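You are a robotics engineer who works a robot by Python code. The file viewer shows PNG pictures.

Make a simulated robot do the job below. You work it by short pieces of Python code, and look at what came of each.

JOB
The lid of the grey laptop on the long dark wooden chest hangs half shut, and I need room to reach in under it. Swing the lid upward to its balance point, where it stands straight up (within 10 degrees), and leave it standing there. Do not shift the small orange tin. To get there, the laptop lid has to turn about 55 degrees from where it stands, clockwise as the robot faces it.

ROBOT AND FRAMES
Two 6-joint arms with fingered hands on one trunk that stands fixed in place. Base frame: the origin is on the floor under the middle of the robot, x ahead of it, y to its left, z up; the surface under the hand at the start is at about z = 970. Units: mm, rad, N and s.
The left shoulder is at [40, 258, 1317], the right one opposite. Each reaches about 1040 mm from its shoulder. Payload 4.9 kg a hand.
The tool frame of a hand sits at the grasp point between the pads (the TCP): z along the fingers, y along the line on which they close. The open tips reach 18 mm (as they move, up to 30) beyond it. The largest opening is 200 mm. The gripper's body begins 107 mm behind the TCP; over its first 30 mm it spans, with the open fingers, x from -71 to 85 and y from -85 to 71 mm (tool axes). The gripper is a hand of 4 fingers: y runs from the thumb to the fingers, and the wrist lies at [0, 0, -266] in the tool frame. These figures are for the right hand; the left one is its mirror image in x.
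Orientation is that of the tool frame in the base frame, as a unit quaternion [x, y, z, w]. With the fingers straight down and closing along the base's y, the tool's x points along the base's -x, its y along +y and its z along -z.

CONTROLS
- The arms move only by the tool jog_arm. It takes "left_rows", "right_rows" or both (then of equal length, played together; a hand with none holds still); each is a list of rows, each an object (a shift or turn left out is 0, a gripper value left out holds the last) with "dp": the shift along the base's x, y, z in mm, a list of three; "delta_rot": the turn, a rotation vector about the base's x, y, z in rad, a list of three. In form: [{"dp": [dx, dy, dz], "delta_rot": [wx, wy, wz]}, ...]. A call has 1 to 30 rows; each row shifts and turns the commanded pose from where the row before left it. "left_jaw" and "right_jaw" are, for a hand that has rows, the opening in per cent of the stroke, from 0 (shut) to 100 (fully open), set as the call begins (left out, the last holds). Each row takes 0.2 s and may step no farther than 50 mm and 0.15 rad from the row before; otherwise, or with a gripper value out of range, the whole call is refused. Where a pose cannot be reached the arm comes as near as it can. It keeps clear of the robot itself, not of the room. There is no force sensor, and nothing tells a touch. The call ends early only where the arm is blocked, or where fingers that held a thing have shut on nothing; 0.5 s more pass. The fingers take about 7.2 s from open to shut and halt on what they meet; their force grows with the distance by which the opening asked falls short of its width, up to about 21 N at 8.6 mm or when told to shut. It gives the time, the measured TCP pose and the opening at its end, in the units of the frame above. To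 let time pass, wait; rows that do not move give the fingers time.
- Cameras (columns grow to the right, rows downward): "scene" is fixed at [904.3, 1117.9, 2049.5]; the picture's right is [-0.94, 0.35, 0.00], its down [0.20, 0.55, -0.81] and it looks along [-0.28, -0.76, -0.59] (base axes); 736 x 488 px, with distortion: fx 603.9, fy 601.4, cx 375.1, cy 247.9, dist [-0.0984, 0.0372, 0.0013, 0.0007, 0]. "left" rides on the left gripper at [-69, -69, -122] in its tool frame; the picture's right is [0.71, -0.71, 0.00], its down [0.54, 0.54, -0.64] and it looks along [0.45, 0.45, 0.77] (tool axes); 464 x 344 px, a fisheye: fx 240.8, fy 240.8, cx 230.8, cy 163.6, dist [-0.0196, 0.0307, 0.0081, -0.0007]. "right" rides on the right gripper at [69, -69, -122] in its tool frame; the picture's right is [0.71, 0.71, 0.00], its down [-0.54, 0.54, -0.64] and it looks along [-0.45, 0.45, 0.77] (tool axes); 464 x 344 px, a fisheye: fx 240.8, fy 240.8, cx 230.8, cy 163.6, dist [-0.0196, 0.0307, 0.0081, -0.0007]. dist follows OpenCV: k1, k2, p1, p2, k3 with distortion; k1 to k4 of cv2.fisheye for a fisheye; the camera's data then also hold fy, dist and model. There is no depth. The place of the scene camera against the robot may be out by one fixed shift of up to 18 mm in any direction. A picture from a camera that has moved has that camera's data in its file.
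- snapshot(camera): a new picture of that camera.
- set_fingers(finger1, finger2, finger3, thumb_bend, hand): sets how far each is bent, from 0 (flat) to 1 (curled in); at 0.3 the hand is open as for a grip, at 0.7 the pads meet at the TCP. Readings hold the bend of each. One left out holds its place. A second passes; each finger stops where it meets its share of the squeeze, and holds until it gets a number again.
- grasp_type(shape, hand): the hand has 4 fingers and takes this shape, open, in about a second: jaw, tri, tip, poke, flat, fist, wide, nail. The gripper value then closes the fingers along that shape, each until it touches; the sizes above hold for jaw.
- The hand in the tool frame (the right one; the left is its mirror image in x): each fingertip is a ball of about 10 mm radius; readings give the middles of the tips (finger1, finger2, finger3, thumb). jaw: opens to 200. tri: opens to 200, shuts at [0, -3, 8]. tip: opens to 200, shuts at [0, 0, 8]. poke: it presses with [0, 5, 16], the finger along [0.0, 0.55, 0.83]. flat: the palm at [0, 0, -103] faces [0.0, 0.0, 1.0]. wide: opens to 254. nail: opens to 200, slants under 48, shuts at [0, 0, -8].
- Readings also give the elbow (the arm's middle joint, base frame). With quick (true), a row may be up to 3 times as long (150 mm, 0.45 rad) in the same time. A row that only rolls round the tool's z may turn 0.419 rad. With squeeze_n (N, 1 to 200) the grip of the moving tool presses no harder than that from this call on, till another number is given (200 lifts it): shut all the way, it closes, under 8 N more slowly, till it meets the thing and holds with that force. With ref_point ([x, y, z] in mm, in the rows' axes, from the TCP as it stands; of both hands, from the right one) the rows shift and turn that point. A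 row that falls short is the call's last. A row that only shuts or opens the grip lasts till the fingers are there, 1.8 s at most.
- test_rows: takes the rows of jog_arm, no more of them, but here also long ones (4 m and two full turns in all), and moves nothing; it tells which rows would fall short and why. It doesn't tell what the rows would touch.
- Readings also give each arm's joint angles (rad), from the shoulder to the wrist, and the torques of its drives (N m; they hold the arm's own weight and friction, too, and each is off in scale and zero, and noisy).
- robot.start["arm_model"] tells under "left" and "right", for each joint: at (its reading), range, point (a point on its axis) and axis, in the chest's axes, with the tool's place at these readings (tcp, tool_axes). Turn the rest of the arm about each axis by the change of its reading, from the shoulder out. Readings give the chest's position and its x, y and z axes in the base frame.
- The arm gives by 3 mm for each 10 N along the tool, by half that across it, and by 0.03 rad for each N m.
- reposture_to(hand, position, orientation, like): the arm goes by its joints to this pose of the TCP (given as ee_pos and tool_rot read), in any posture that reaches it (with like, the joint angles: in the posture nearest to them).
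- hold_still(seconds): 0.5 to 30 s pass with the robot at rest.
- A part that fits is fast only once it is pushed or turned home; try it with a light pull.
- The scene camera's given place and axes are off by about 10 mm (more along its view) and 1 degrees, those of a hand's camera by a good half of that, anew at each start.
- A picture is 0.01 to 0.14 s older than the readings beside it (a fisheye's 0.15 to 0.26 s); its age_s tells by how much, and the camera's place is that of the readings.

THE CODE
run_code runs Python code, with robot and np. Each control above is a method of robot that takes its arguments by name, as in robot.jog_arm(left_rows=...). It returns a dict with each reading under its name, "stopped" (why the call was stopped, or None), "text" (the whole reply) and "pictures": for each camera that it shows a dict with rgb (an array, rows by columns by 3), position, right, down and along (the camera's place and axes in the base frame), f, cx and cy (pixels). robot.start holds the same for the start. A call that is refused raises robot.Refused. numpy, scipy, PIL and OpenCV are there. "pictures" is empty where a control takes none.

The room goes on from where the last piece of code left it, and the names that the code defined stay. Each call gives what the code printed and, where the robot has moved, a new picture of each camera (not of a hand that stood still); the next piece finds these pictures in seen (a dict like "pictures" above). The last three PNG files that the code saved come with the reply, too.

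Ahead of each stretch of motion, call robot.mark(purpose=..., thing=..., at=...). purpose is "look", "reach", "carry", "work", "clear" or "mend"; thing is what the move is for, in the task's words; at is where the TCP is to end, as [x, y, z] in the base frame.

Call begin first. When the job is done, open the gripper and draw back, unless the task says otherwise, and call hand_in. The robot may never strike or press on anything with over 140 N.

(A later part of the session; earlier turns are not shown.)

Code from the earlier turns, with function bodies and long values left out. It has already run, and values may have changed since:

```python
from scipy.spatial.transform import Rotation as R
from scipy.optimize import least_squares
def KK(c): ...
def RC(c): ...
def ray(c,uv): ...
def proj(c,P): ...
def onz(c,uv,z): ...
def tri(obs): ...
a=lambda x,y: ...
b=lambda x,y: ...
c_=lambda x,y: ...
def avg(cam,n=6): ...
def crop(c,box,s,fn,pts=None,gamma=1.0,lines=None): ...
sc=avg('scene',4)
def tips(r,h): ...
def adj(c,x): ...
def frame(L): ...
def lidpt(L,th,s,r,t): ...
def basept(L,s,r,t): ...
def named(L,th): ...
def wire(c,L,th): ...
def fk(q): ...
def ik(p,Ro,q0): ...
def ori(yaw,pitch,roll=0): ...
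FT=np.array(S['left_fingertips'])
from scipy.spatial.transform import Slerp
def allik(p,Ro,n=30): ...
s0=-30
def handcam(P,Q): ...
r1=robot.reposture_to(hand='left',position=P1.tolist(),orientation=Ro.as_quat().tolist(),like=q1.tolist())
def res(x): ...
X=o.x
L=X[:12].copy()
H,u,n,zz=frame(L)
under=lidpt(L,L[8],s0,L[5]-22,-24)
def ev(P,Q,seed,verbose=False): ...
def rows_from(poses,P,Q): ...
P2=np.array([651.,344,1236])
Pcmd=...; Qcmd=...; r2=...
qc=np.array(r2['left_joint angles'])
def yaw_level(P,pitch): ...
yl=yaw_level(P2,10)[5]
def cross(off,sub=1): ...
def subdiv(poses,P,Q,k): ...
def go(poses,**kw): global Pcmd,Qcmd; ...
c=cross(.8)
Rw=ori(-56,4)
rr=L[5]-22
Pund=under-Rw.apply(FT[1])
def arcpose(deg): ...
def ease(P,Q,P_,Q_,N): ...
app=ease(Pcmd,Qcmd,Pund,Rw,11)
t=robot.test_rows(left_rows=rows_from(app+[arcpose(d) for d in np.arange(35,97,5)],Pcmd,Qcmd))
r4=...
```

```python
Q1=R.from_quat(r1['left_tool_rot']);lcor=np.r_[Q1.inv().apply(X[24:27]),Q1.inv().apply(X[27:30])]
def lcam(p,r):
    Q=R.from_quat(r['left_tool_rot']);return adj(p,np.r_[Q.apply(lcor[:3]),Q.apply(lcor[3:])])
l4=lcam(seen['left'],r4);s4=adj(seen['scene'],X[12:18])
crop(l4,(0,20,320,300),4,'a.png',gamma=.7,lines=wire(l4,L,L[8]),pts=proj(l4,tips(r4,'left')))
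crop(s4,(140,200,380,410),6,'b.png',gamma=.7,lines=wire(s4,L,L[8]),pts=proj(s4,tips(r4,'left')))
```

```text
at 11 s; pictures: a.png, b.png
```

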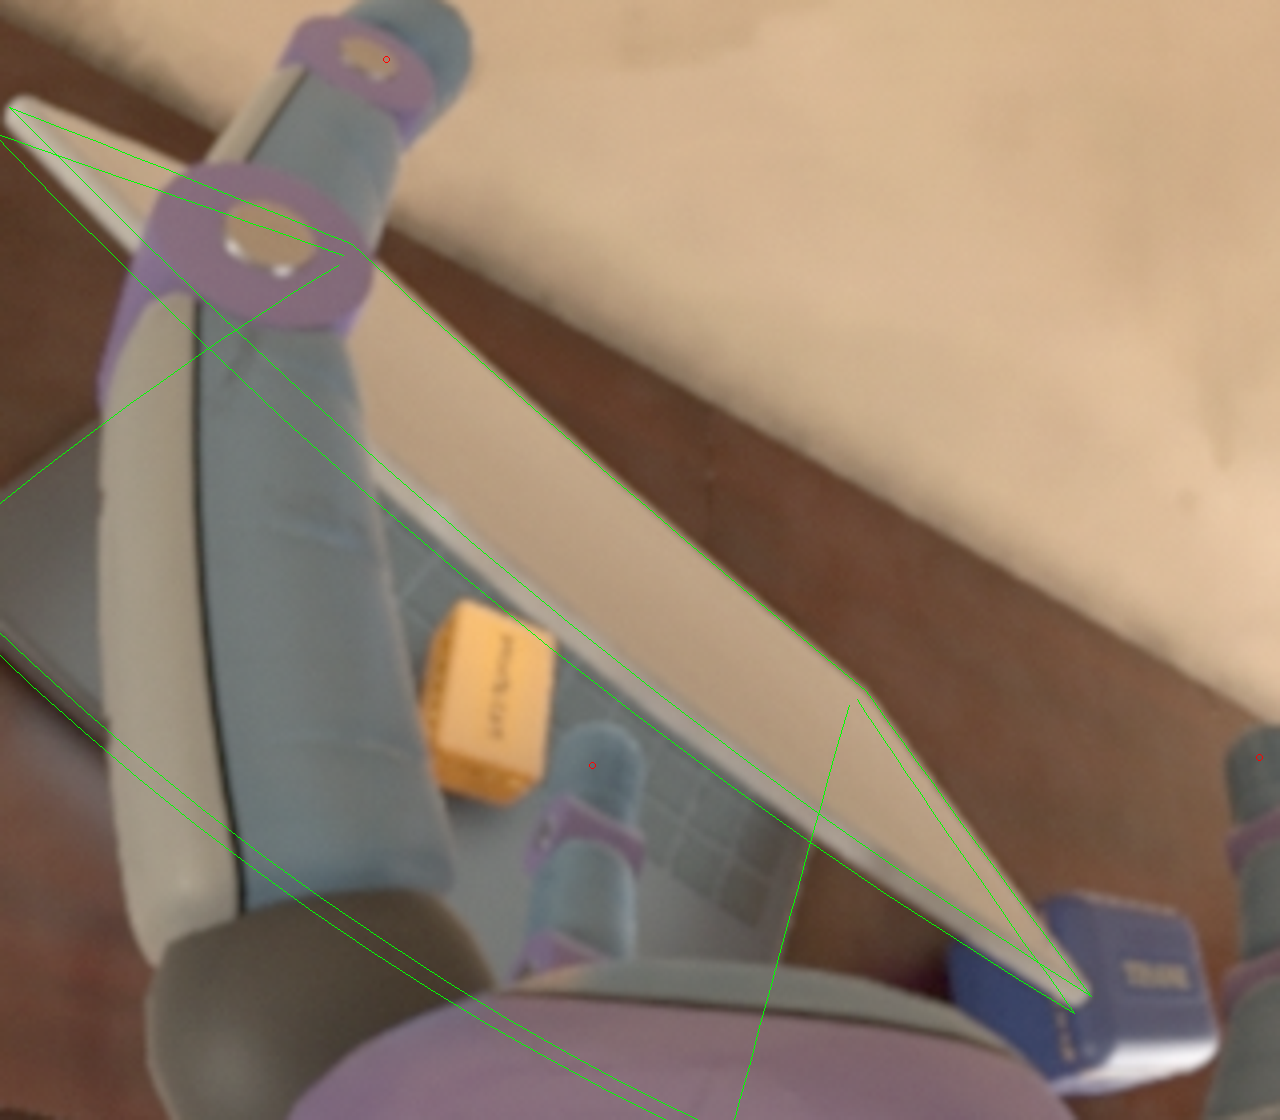

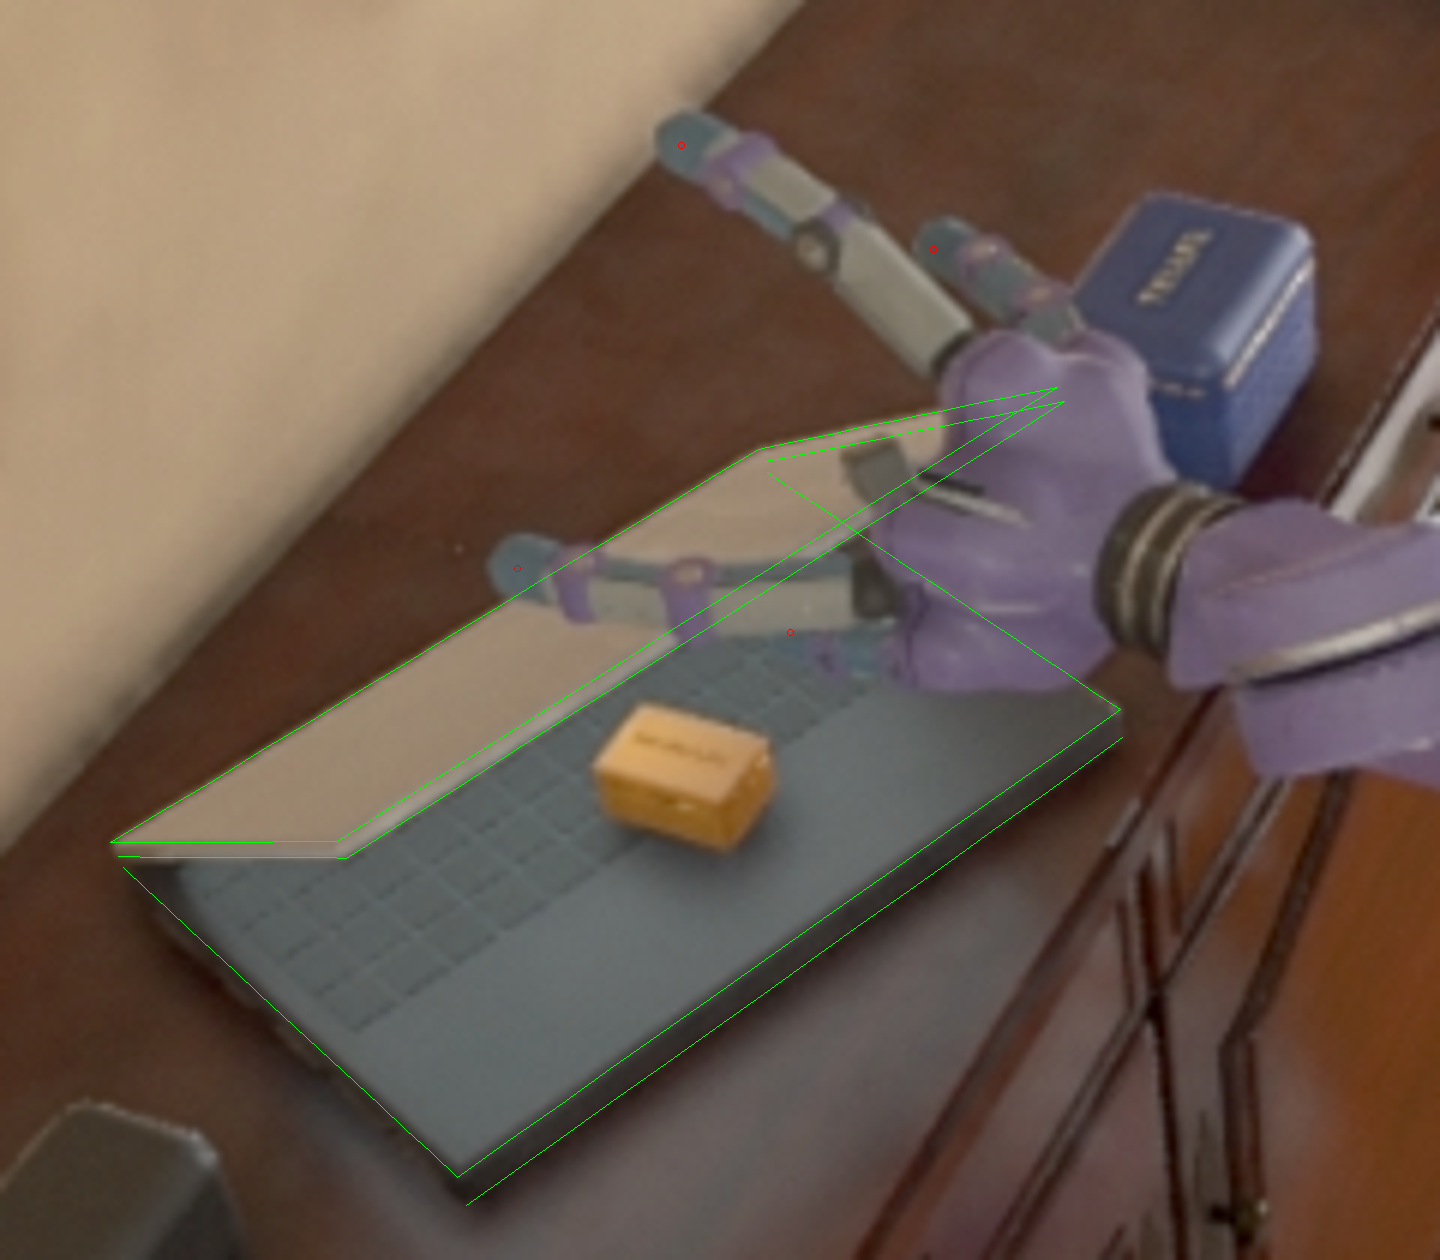

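```python
rr=L[5]-25
degs=[33,34.5,36,38,40.5,43,46,49,52,55,57.5,59,60]
robot.mark(purpose="work",thing="lid of the grey laptop",at=arcpose(60)[0].tolist())
r5=go([arcpose(d) for d in degs])
l5=lcam(robot.snapshot(camera='left')['pictures']['left'],r5);s5=adj(robot.snapshot(camera='scene')['pictures']['scene'],X[12:18])
crop(l5,(0,20,360,330),4,'a.png',gamma=.7,lines=wire(l5,L,np.radians(60)),pts=proj(l5,tips(r5,'left')))
crop(s5,(130,180,380,410),6,'b.png',gamma=.7,lines=wire(s5,L,np.radians(60)),pts=proj(s5,tips(r5,'left')))
```

```text
stopped None cmd [ 807.456    4.106 1306.666] rot err [0.162 0.262 0.18 ]
time_s: 14.3
left_ee_pos: [807.9, 4.4, 1305.9]
left_tool_rot: [-0.216, 0.7, -0.65, 0.199]
left_grip_width: 199.9
left_shape: jaw
left_bend: [0.3, 0.3, 0.3, 0.3]
left_fingertips: [[-109.9, -0.3, 8.1], [-0.2, 109.2, 8.0], [109.3, -0.1, 8.8], [0.0, -110.1, 7.3]]
left_joint angles: [0.833, -0.075, 0.0, 1.45, -2.517, 1.396, -1.133]
left_joint torques: [32.12, -3.71, -0.96, 11.51, 1.71, -0.9, 0.09]
left_elbow: [337.7, 230.6, 1089.2]
left joints allow a turn about the tool's z of: [1.745, -4.014]
at 14 s; pictures: scene, left, a.png, b.png
```

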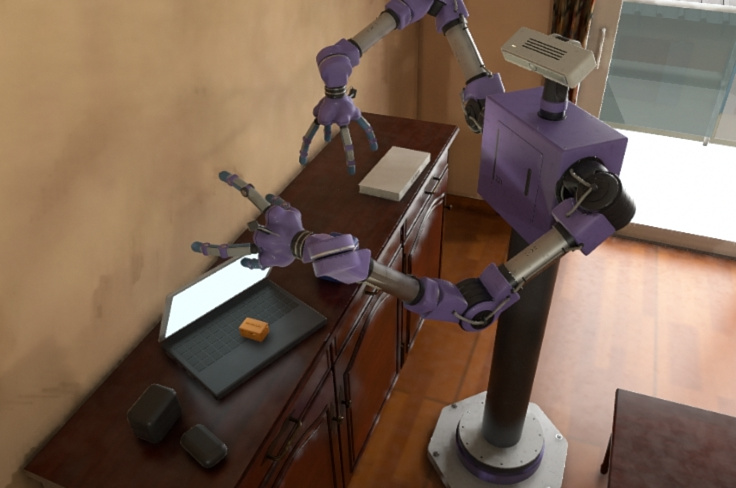

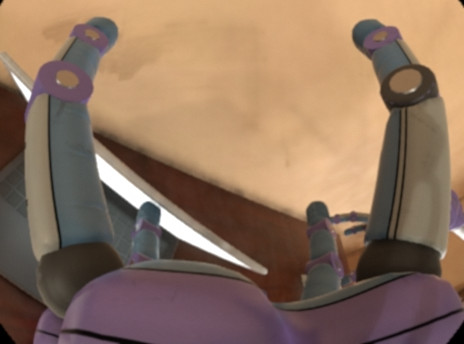

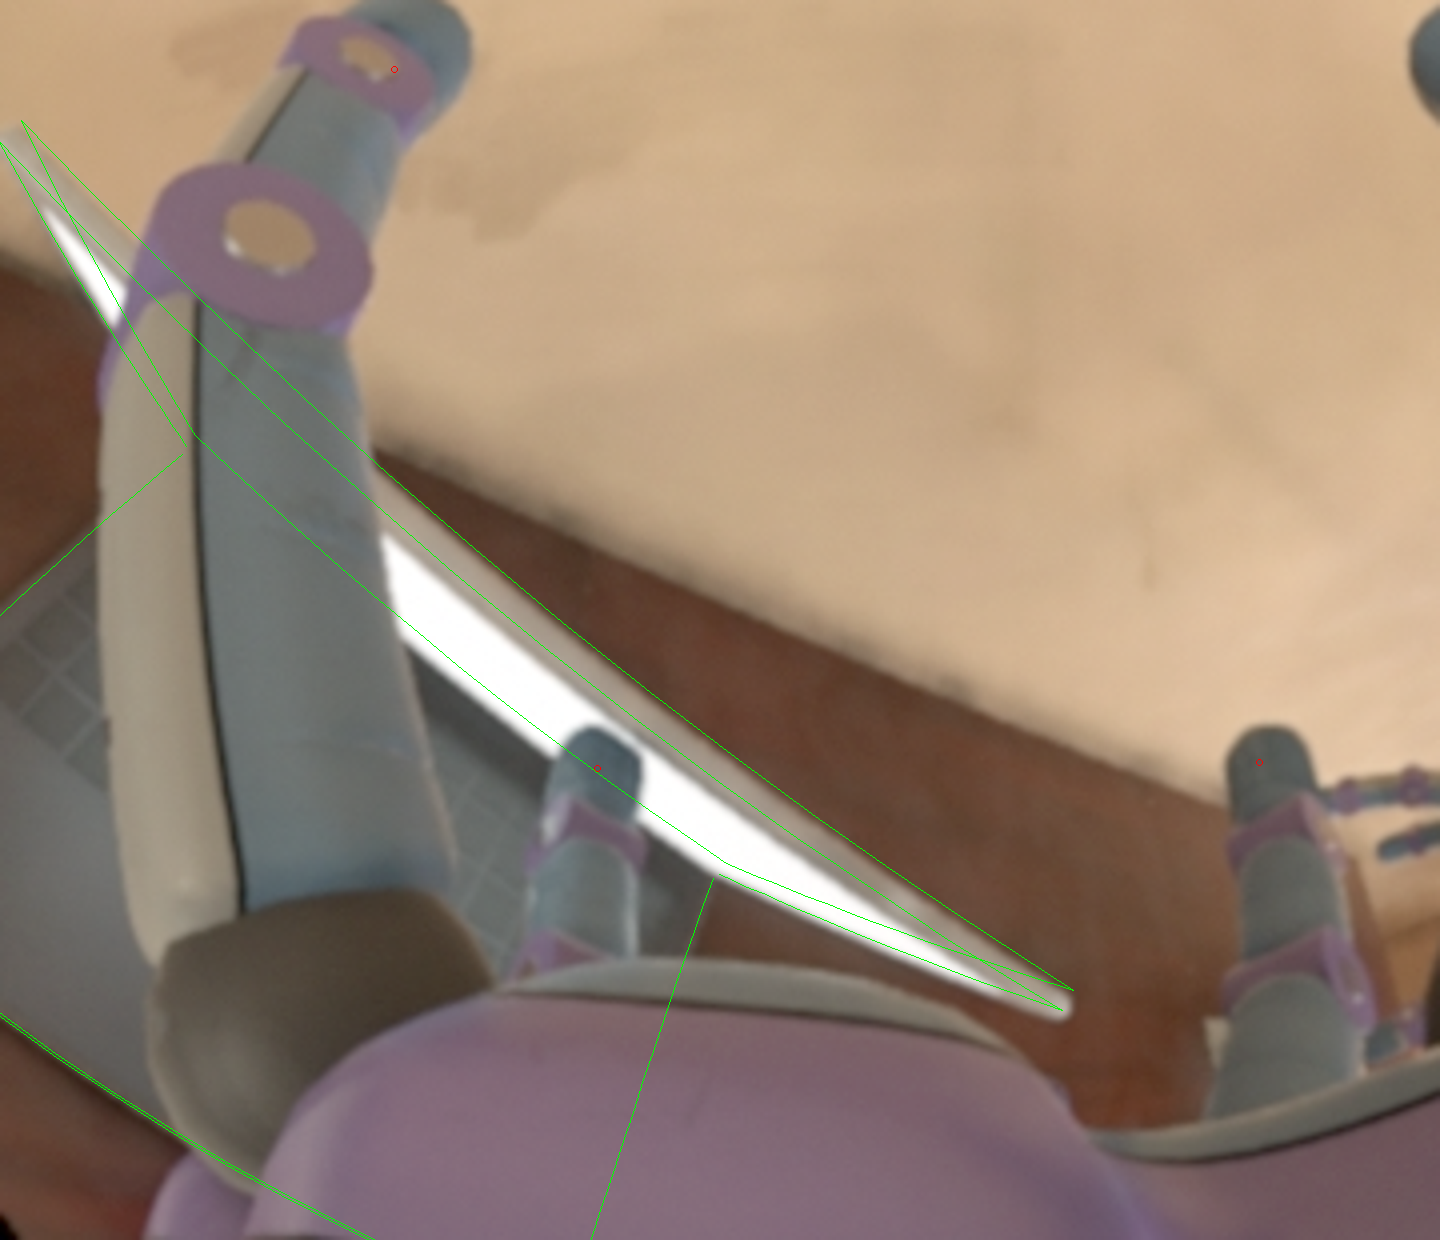

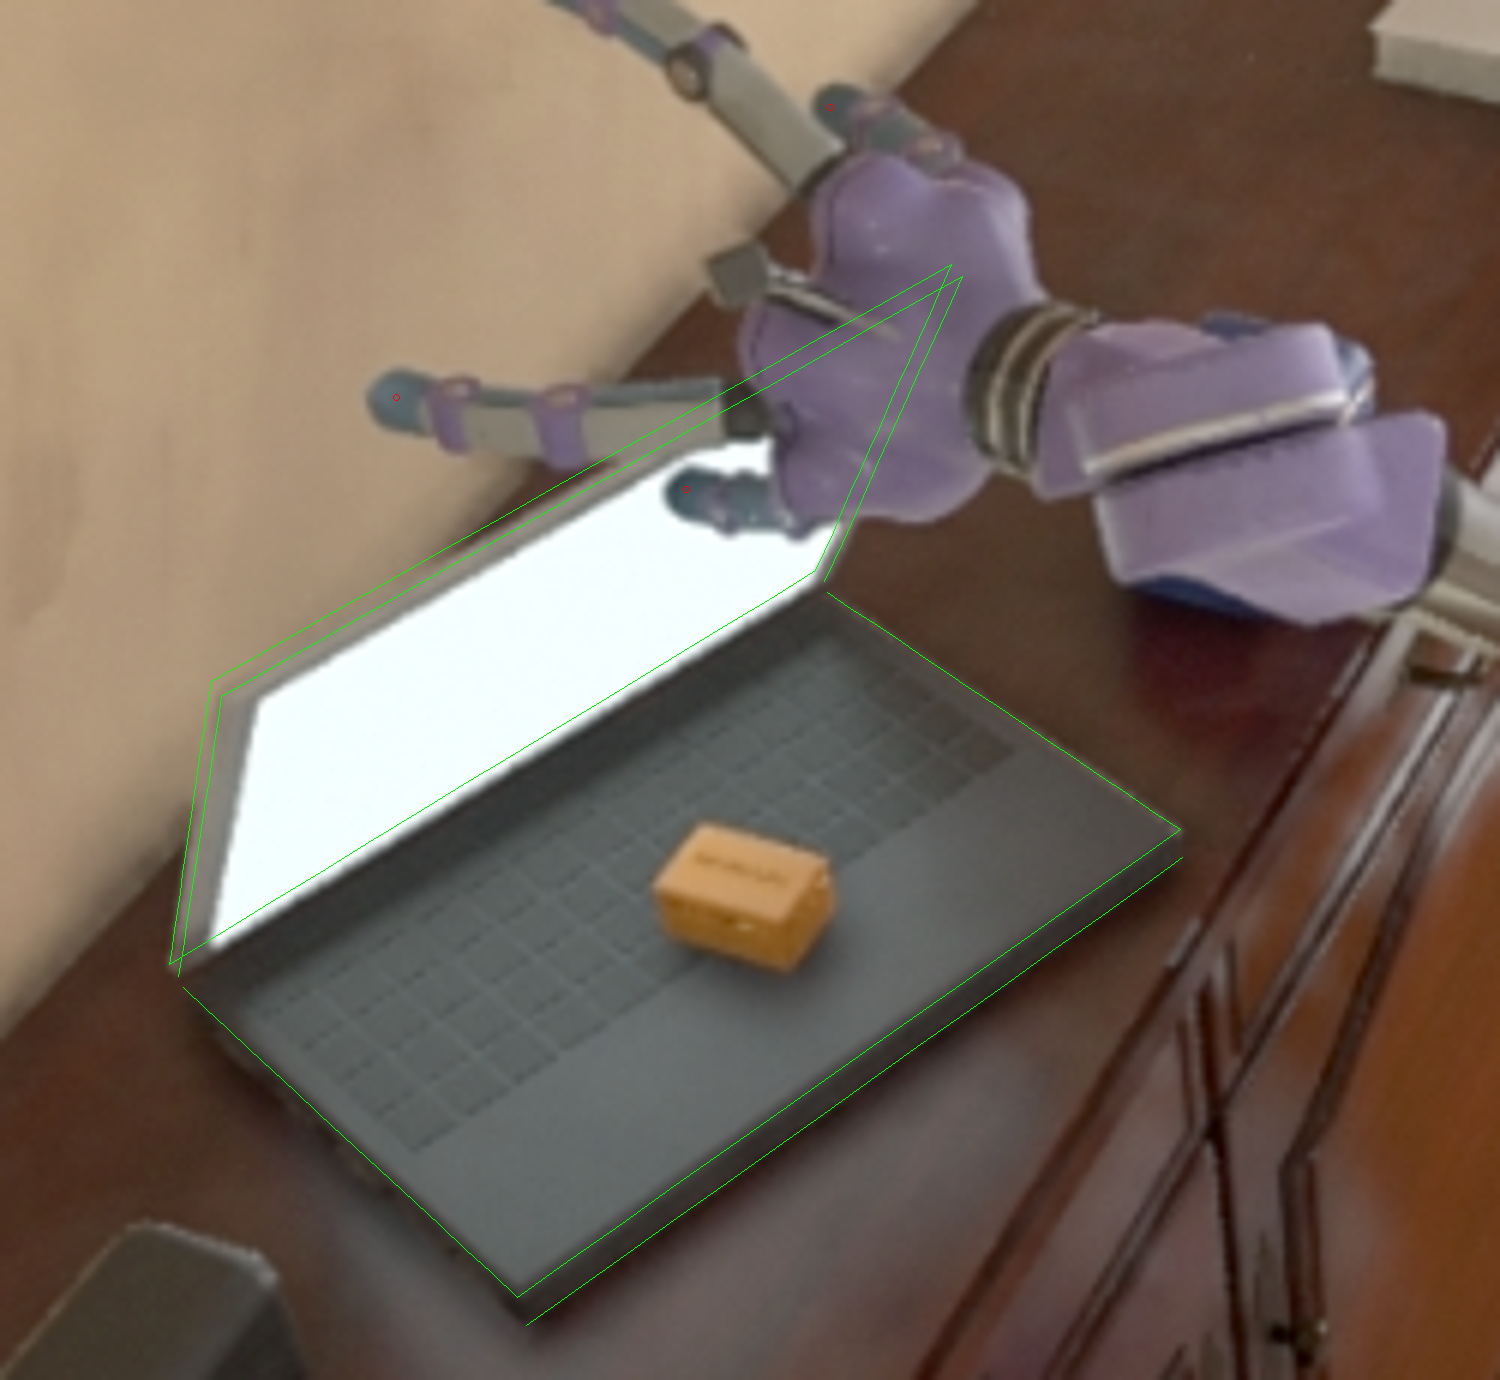

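```python
degs=[61.5,63.5,66,69,72,75,78,81,83.5,85.5,87,88.3,89.3,90]
robot.mark(purpose="work",thing="lid of the grey laptop",at=arcpose(90)[0].tolist())
r6=go([arcpose(d) for d in degs])
l6=lcam(robot.snapshot(camera='left')['pictures']['left'],r6);s6=adj(robot.snapshot(camera='scene')['pictures']['scene'],X[12:18])
r6c=adj(robot.snapshot(camera='right')['pictures']['right'],X[18:24])
crop(r6c,(120,150,340,330),6,'a.png',gamma=.7,lines=wire(r6c,L,np.radians(90)))
crop(s6,(90,150,360,410),5,'b.png',gamma=.7,lines=wire(s6,L,np.radians(90)),pts=proj(s6,tips(r6,'left')))
```

```text
stopped None cmd [ 858.98  -102.481 1344.014] rot err [0.381 0.078 0.045]
time_s: 17.5
left_ee_pos: [859.7, -101.8, 1342.8]
left_tool_rot: [-0.214, 0.702, -0.65, 0.2]
left_grip_width: 199.7
left_shape: jaw
left_bend: [0.3, 0.3, 0.3, 0.3]
left_fingertips: [[-109.9, -0.3, 8.1], [-0.2, 109.2, 8.0], [109.3, -0.1, 8.8], [0.0, -110.1, 7.3]]
left_joint angles: [1.045, -0.248, 0.0, 1.126, -2.594, 1.234, -1.133]
left_joint torques: [32.09, -5.78, -1.13, 11.29, 1.58, -0.46, 0.18]
left_elbow: [365.2, 166.2, 1164.8]
left joints allow a turn about the tool's z of: [1.745, -4.014]
at 17 s; pictures: scene, left, a.png, b.png
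```

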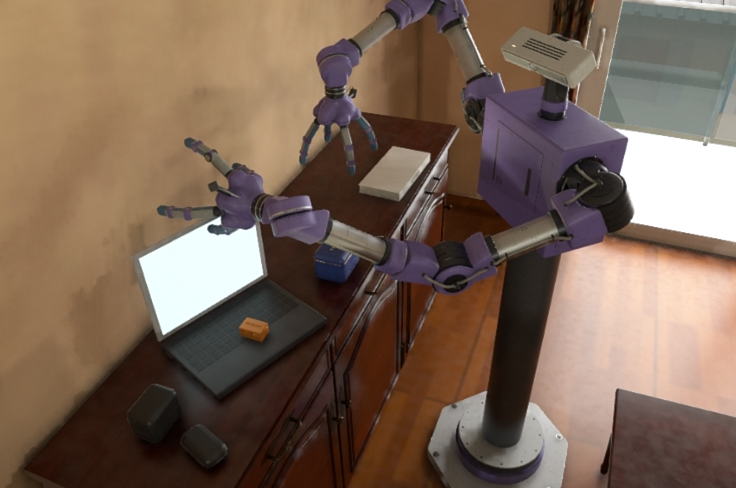

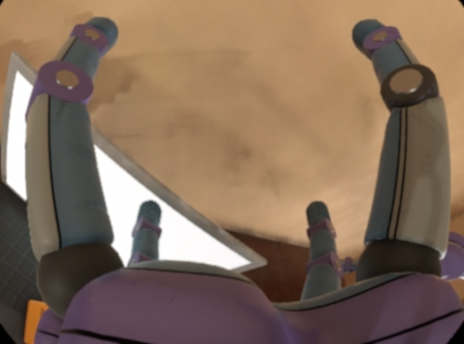

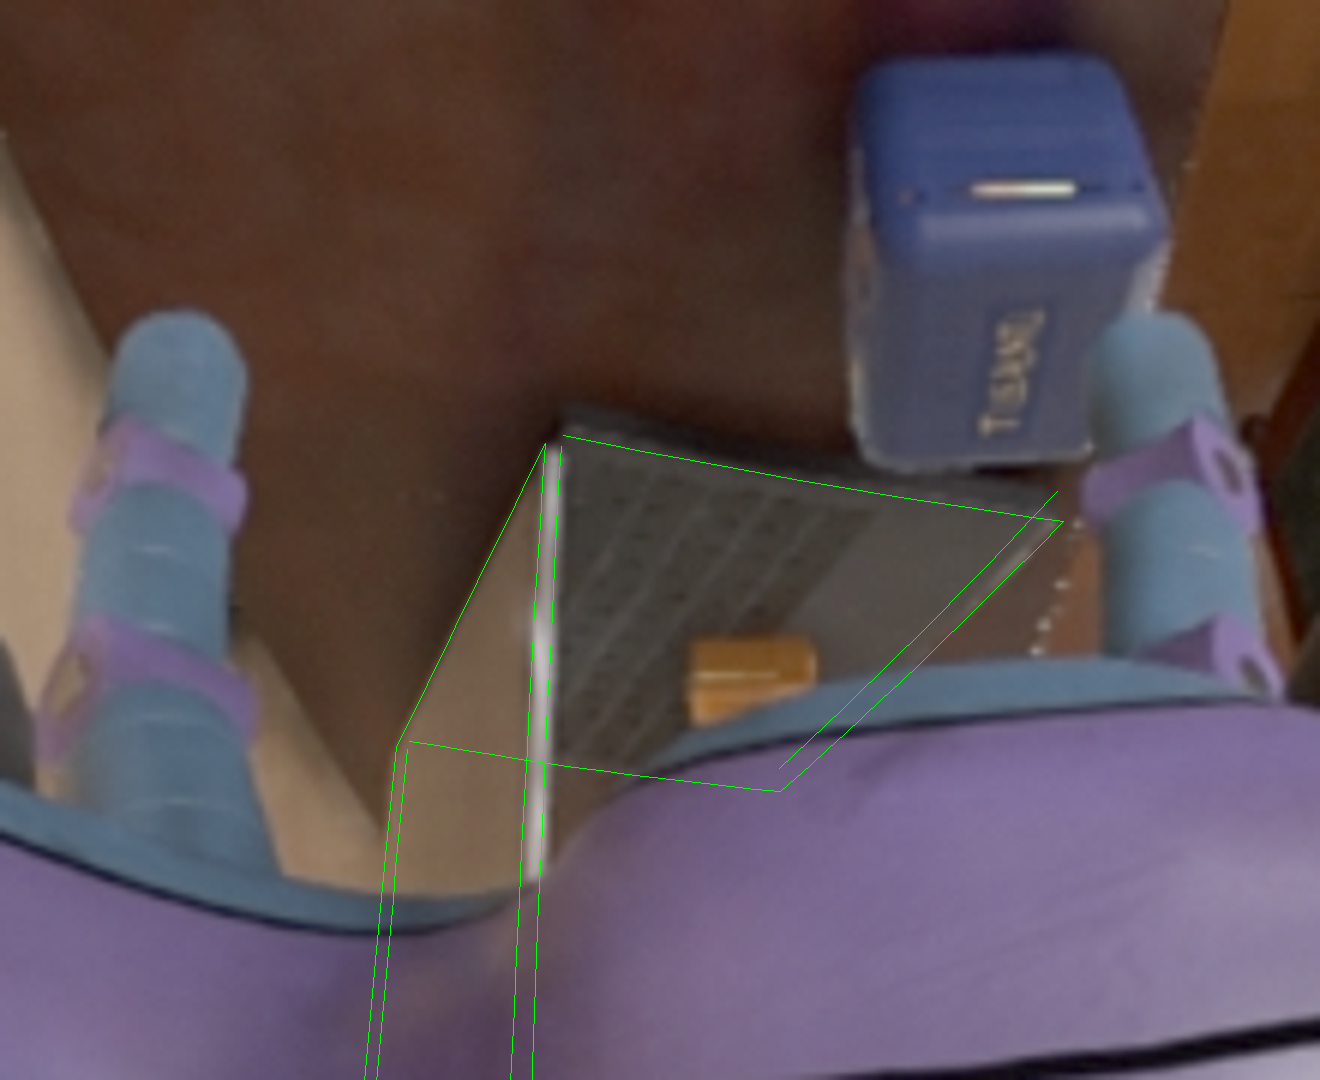

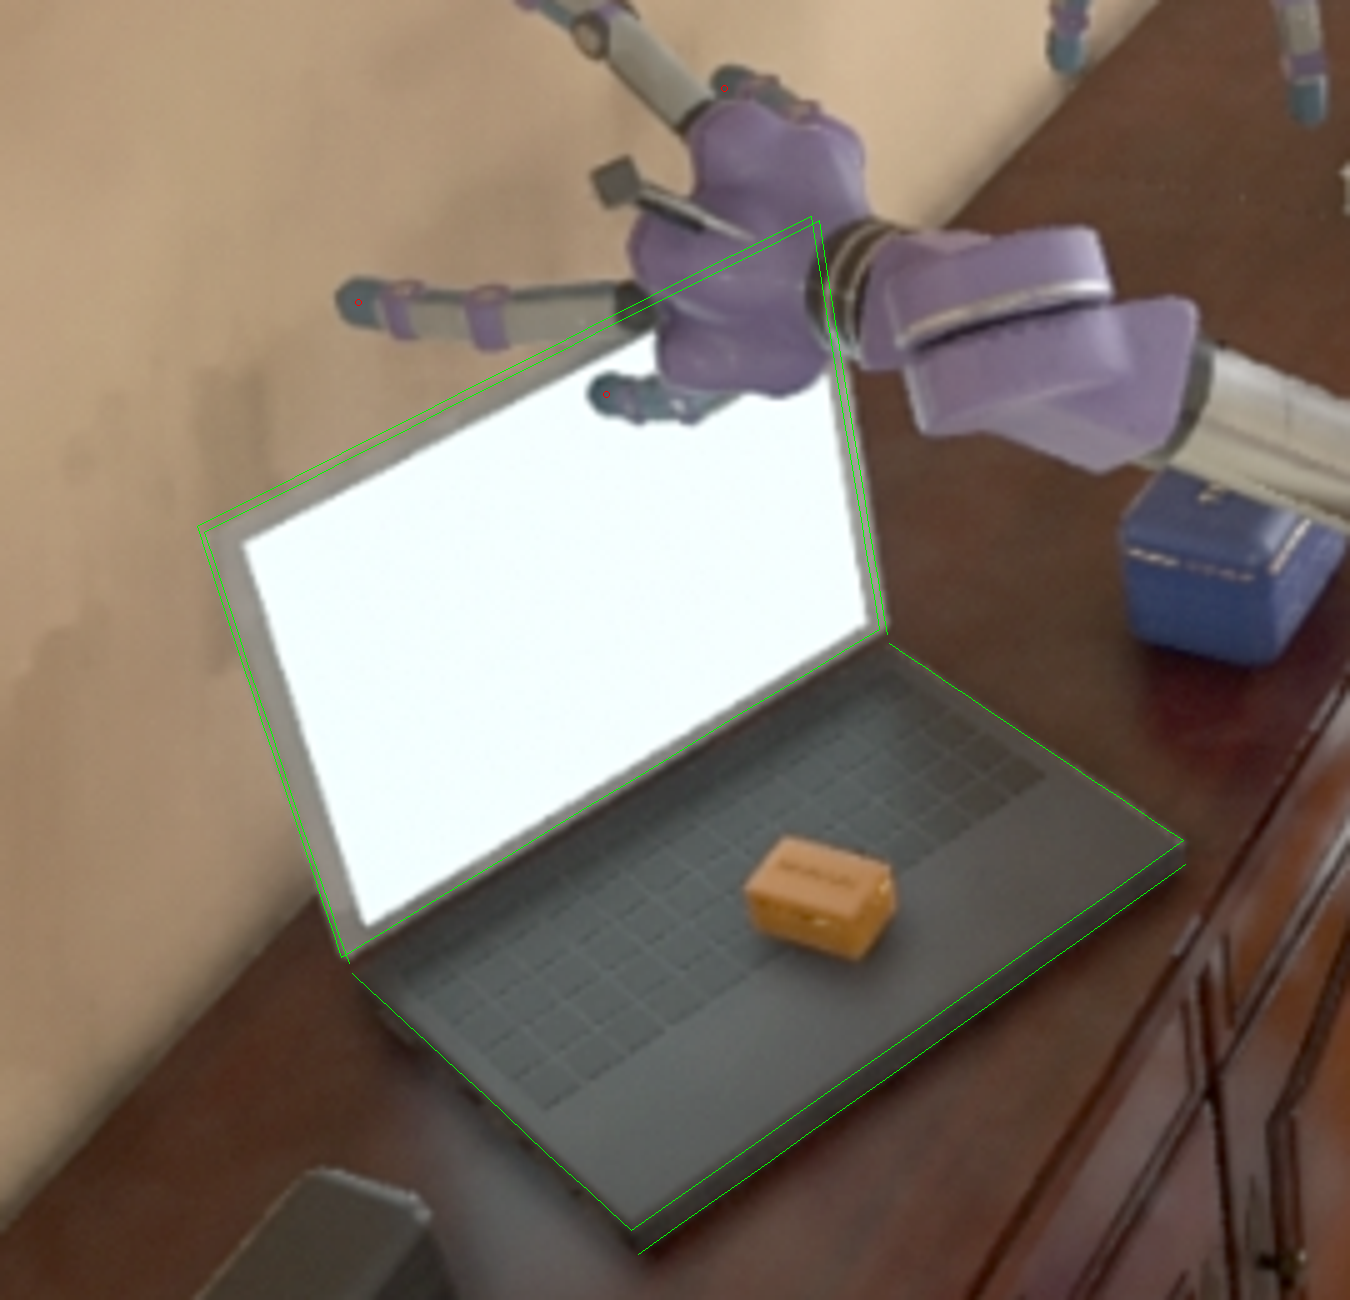

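```python
Pout=Pcmd+330*n-30*u
back=ease(Pcmd,Qcmd,Pout,Rw,11)
t=robot.test_rows(left_rows=rows_from(back,Pcmd,Qcmd));print(t['text'])
if t['text'].startswith('every row'):
    robot.mark(purpose="clear",thing="lid of the grey laptop",at=Pout.tolist())
    r7=go(back)
    s7=adj(avg('scene',3),X[12:18]);r7c=adj(avg('right',2),X[18:24])
    crop(r7c,(120,150,340,330),5,'a.png',gamma=.7,lines=wire(r7c,L,np.radians(90)))
    crop(s7,(90,150,360,410),5,'b.png',gamma=.7,lines=wire(s7,L,np.radians(90)))
    def tinc(p):
        A=p['rgb'][305:350,230:280].astype(float);m=(A[...,0]-A[...,2])>45;y,x=np.nonzero(m);return x.mean()+230,y.mean()+305,m.sum()
    print(tinc(sc),tinc(s7))
```

```text
every row is in reach
left fingertips at the last pose, as now bent (base frame): [[784.0, 236.0, 1344.0], [689.0, 181.0, 1235.0], [602.0, 113.0, 1344.0], [697.0, 169.0, 1454.0]]
stopped None cmd [ 688.35   181.57  1344.014] rot err [-0.182 -0.007  0.   ]
time_s: 20.1
left_ee_pos: [690.6, 181.9, 1344.0]
left_tool_rot: [-0.214, 0.698, -0.653, 0.199]
left_grip_width: 199.7
left_shape: jaw
left_bend: [0.3, 0.3, 0.3, 0.3]
left_fingertips: [[-109.9, -0.3, 8.1], [-0.2, 109.2, 8.0], [109.3, -0.1, 8.8], [0.0, -110.1, 7.3]]
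left_joint angles: [0.653, 0.49, 0.0, 1.826, -2.026, 1.368, -0.909]
left_joint torques: [23.08, 7.83, -0.79, 6.68, 0.7, -0.5, 0.07]
left_elbow: [264.5, 437.9, 1073.2]
left joints allow a turn about the tool's z of: [2.094, -3.84]
(np.float64(251.67478260869564), np.float64(326.65565217391304), np.int64(575)) (np.float64(253.912109375), np.float64(328.8828125), np.int64(512))
at 20 s; pictures: scene, left, a.png, b.png
```

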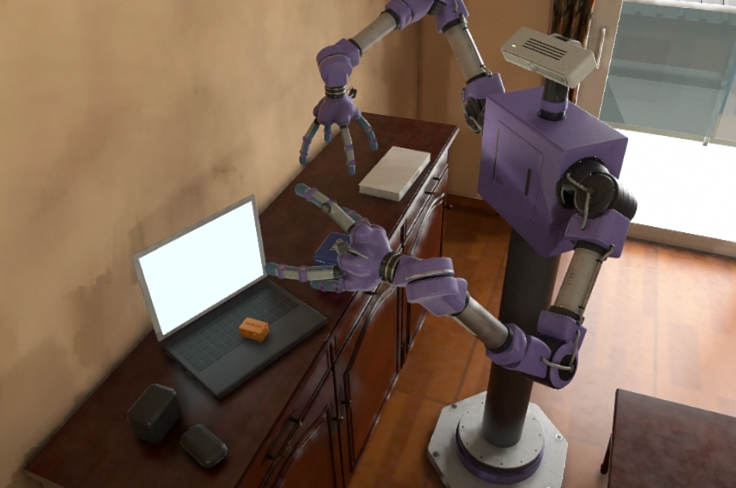

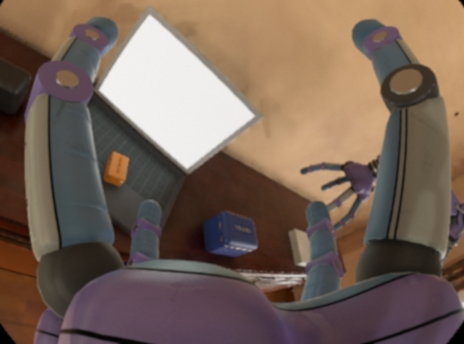

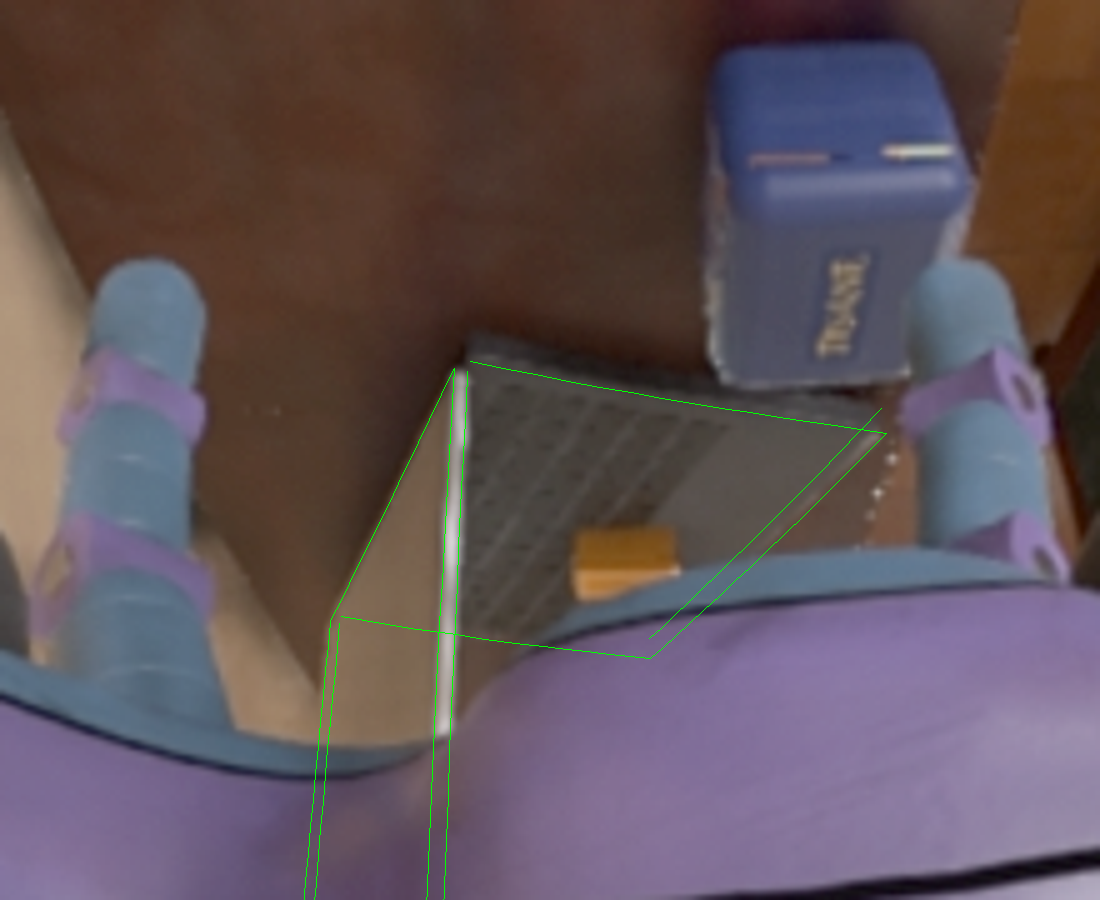

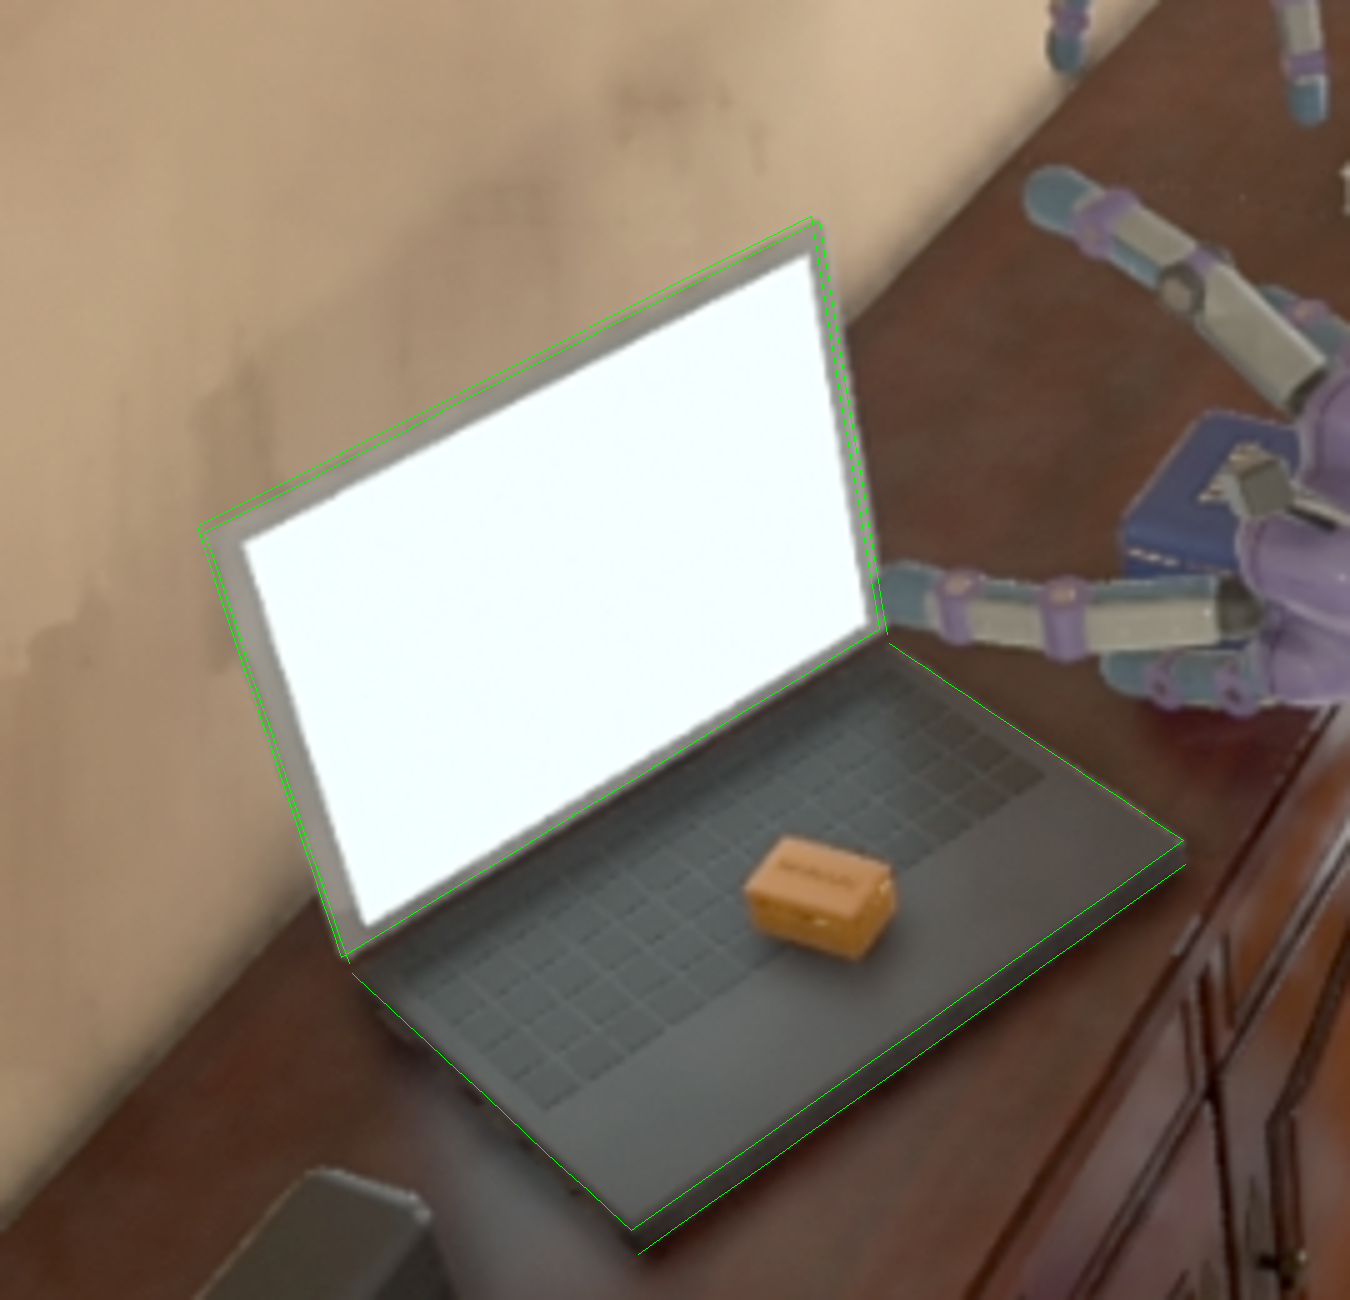

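```python
from scipy import ndimage as ndi
def tinc(p):
    A=p['rgb'][305:350,230:280].astype(float);m=(A[...,0]-A[...,2])>45;lb,_=ndi.label(m);m=lb==lb[24,24];y,x=np.nonzero(m);return round(x.mean()+230,2),round(y.mean()+305,2),m.sum()
print(tinc(sc),tinc(s7))
l7=lcam(seen['left'],r7)
k=lambda x,y:(90+(x+.5)/5-.5,150+(y+.5)/5-.5)
for us,ul in ((k(203,527),(148,7)),(k(819,220),(262,118))):
    P,e=tri([(s7,us),(l7,ul)]);print(P,e,np.degrees(np.arctan2((P-H)[2],(P-H)@n+3)))
```

```text
(np.float64(253.82), np.float64(328.82), np.int64(514)) (np.float64(253.91), np.float64(328.88), np.int64(512))
[1042.926  -32.609 1255.884] [np.float64(1.604145399122667), np.float64(1.604145399122484)] 90.61554861307073
[ 737.639 -187.865 1250.163] [np.float64(0.31440373824321505), np.float64(0.3144037382434209)] 92.17527584402447
at 20 s; pictures: none, as the robot has not moved
```

Request:
hand_in()

```text
Handed in.
```

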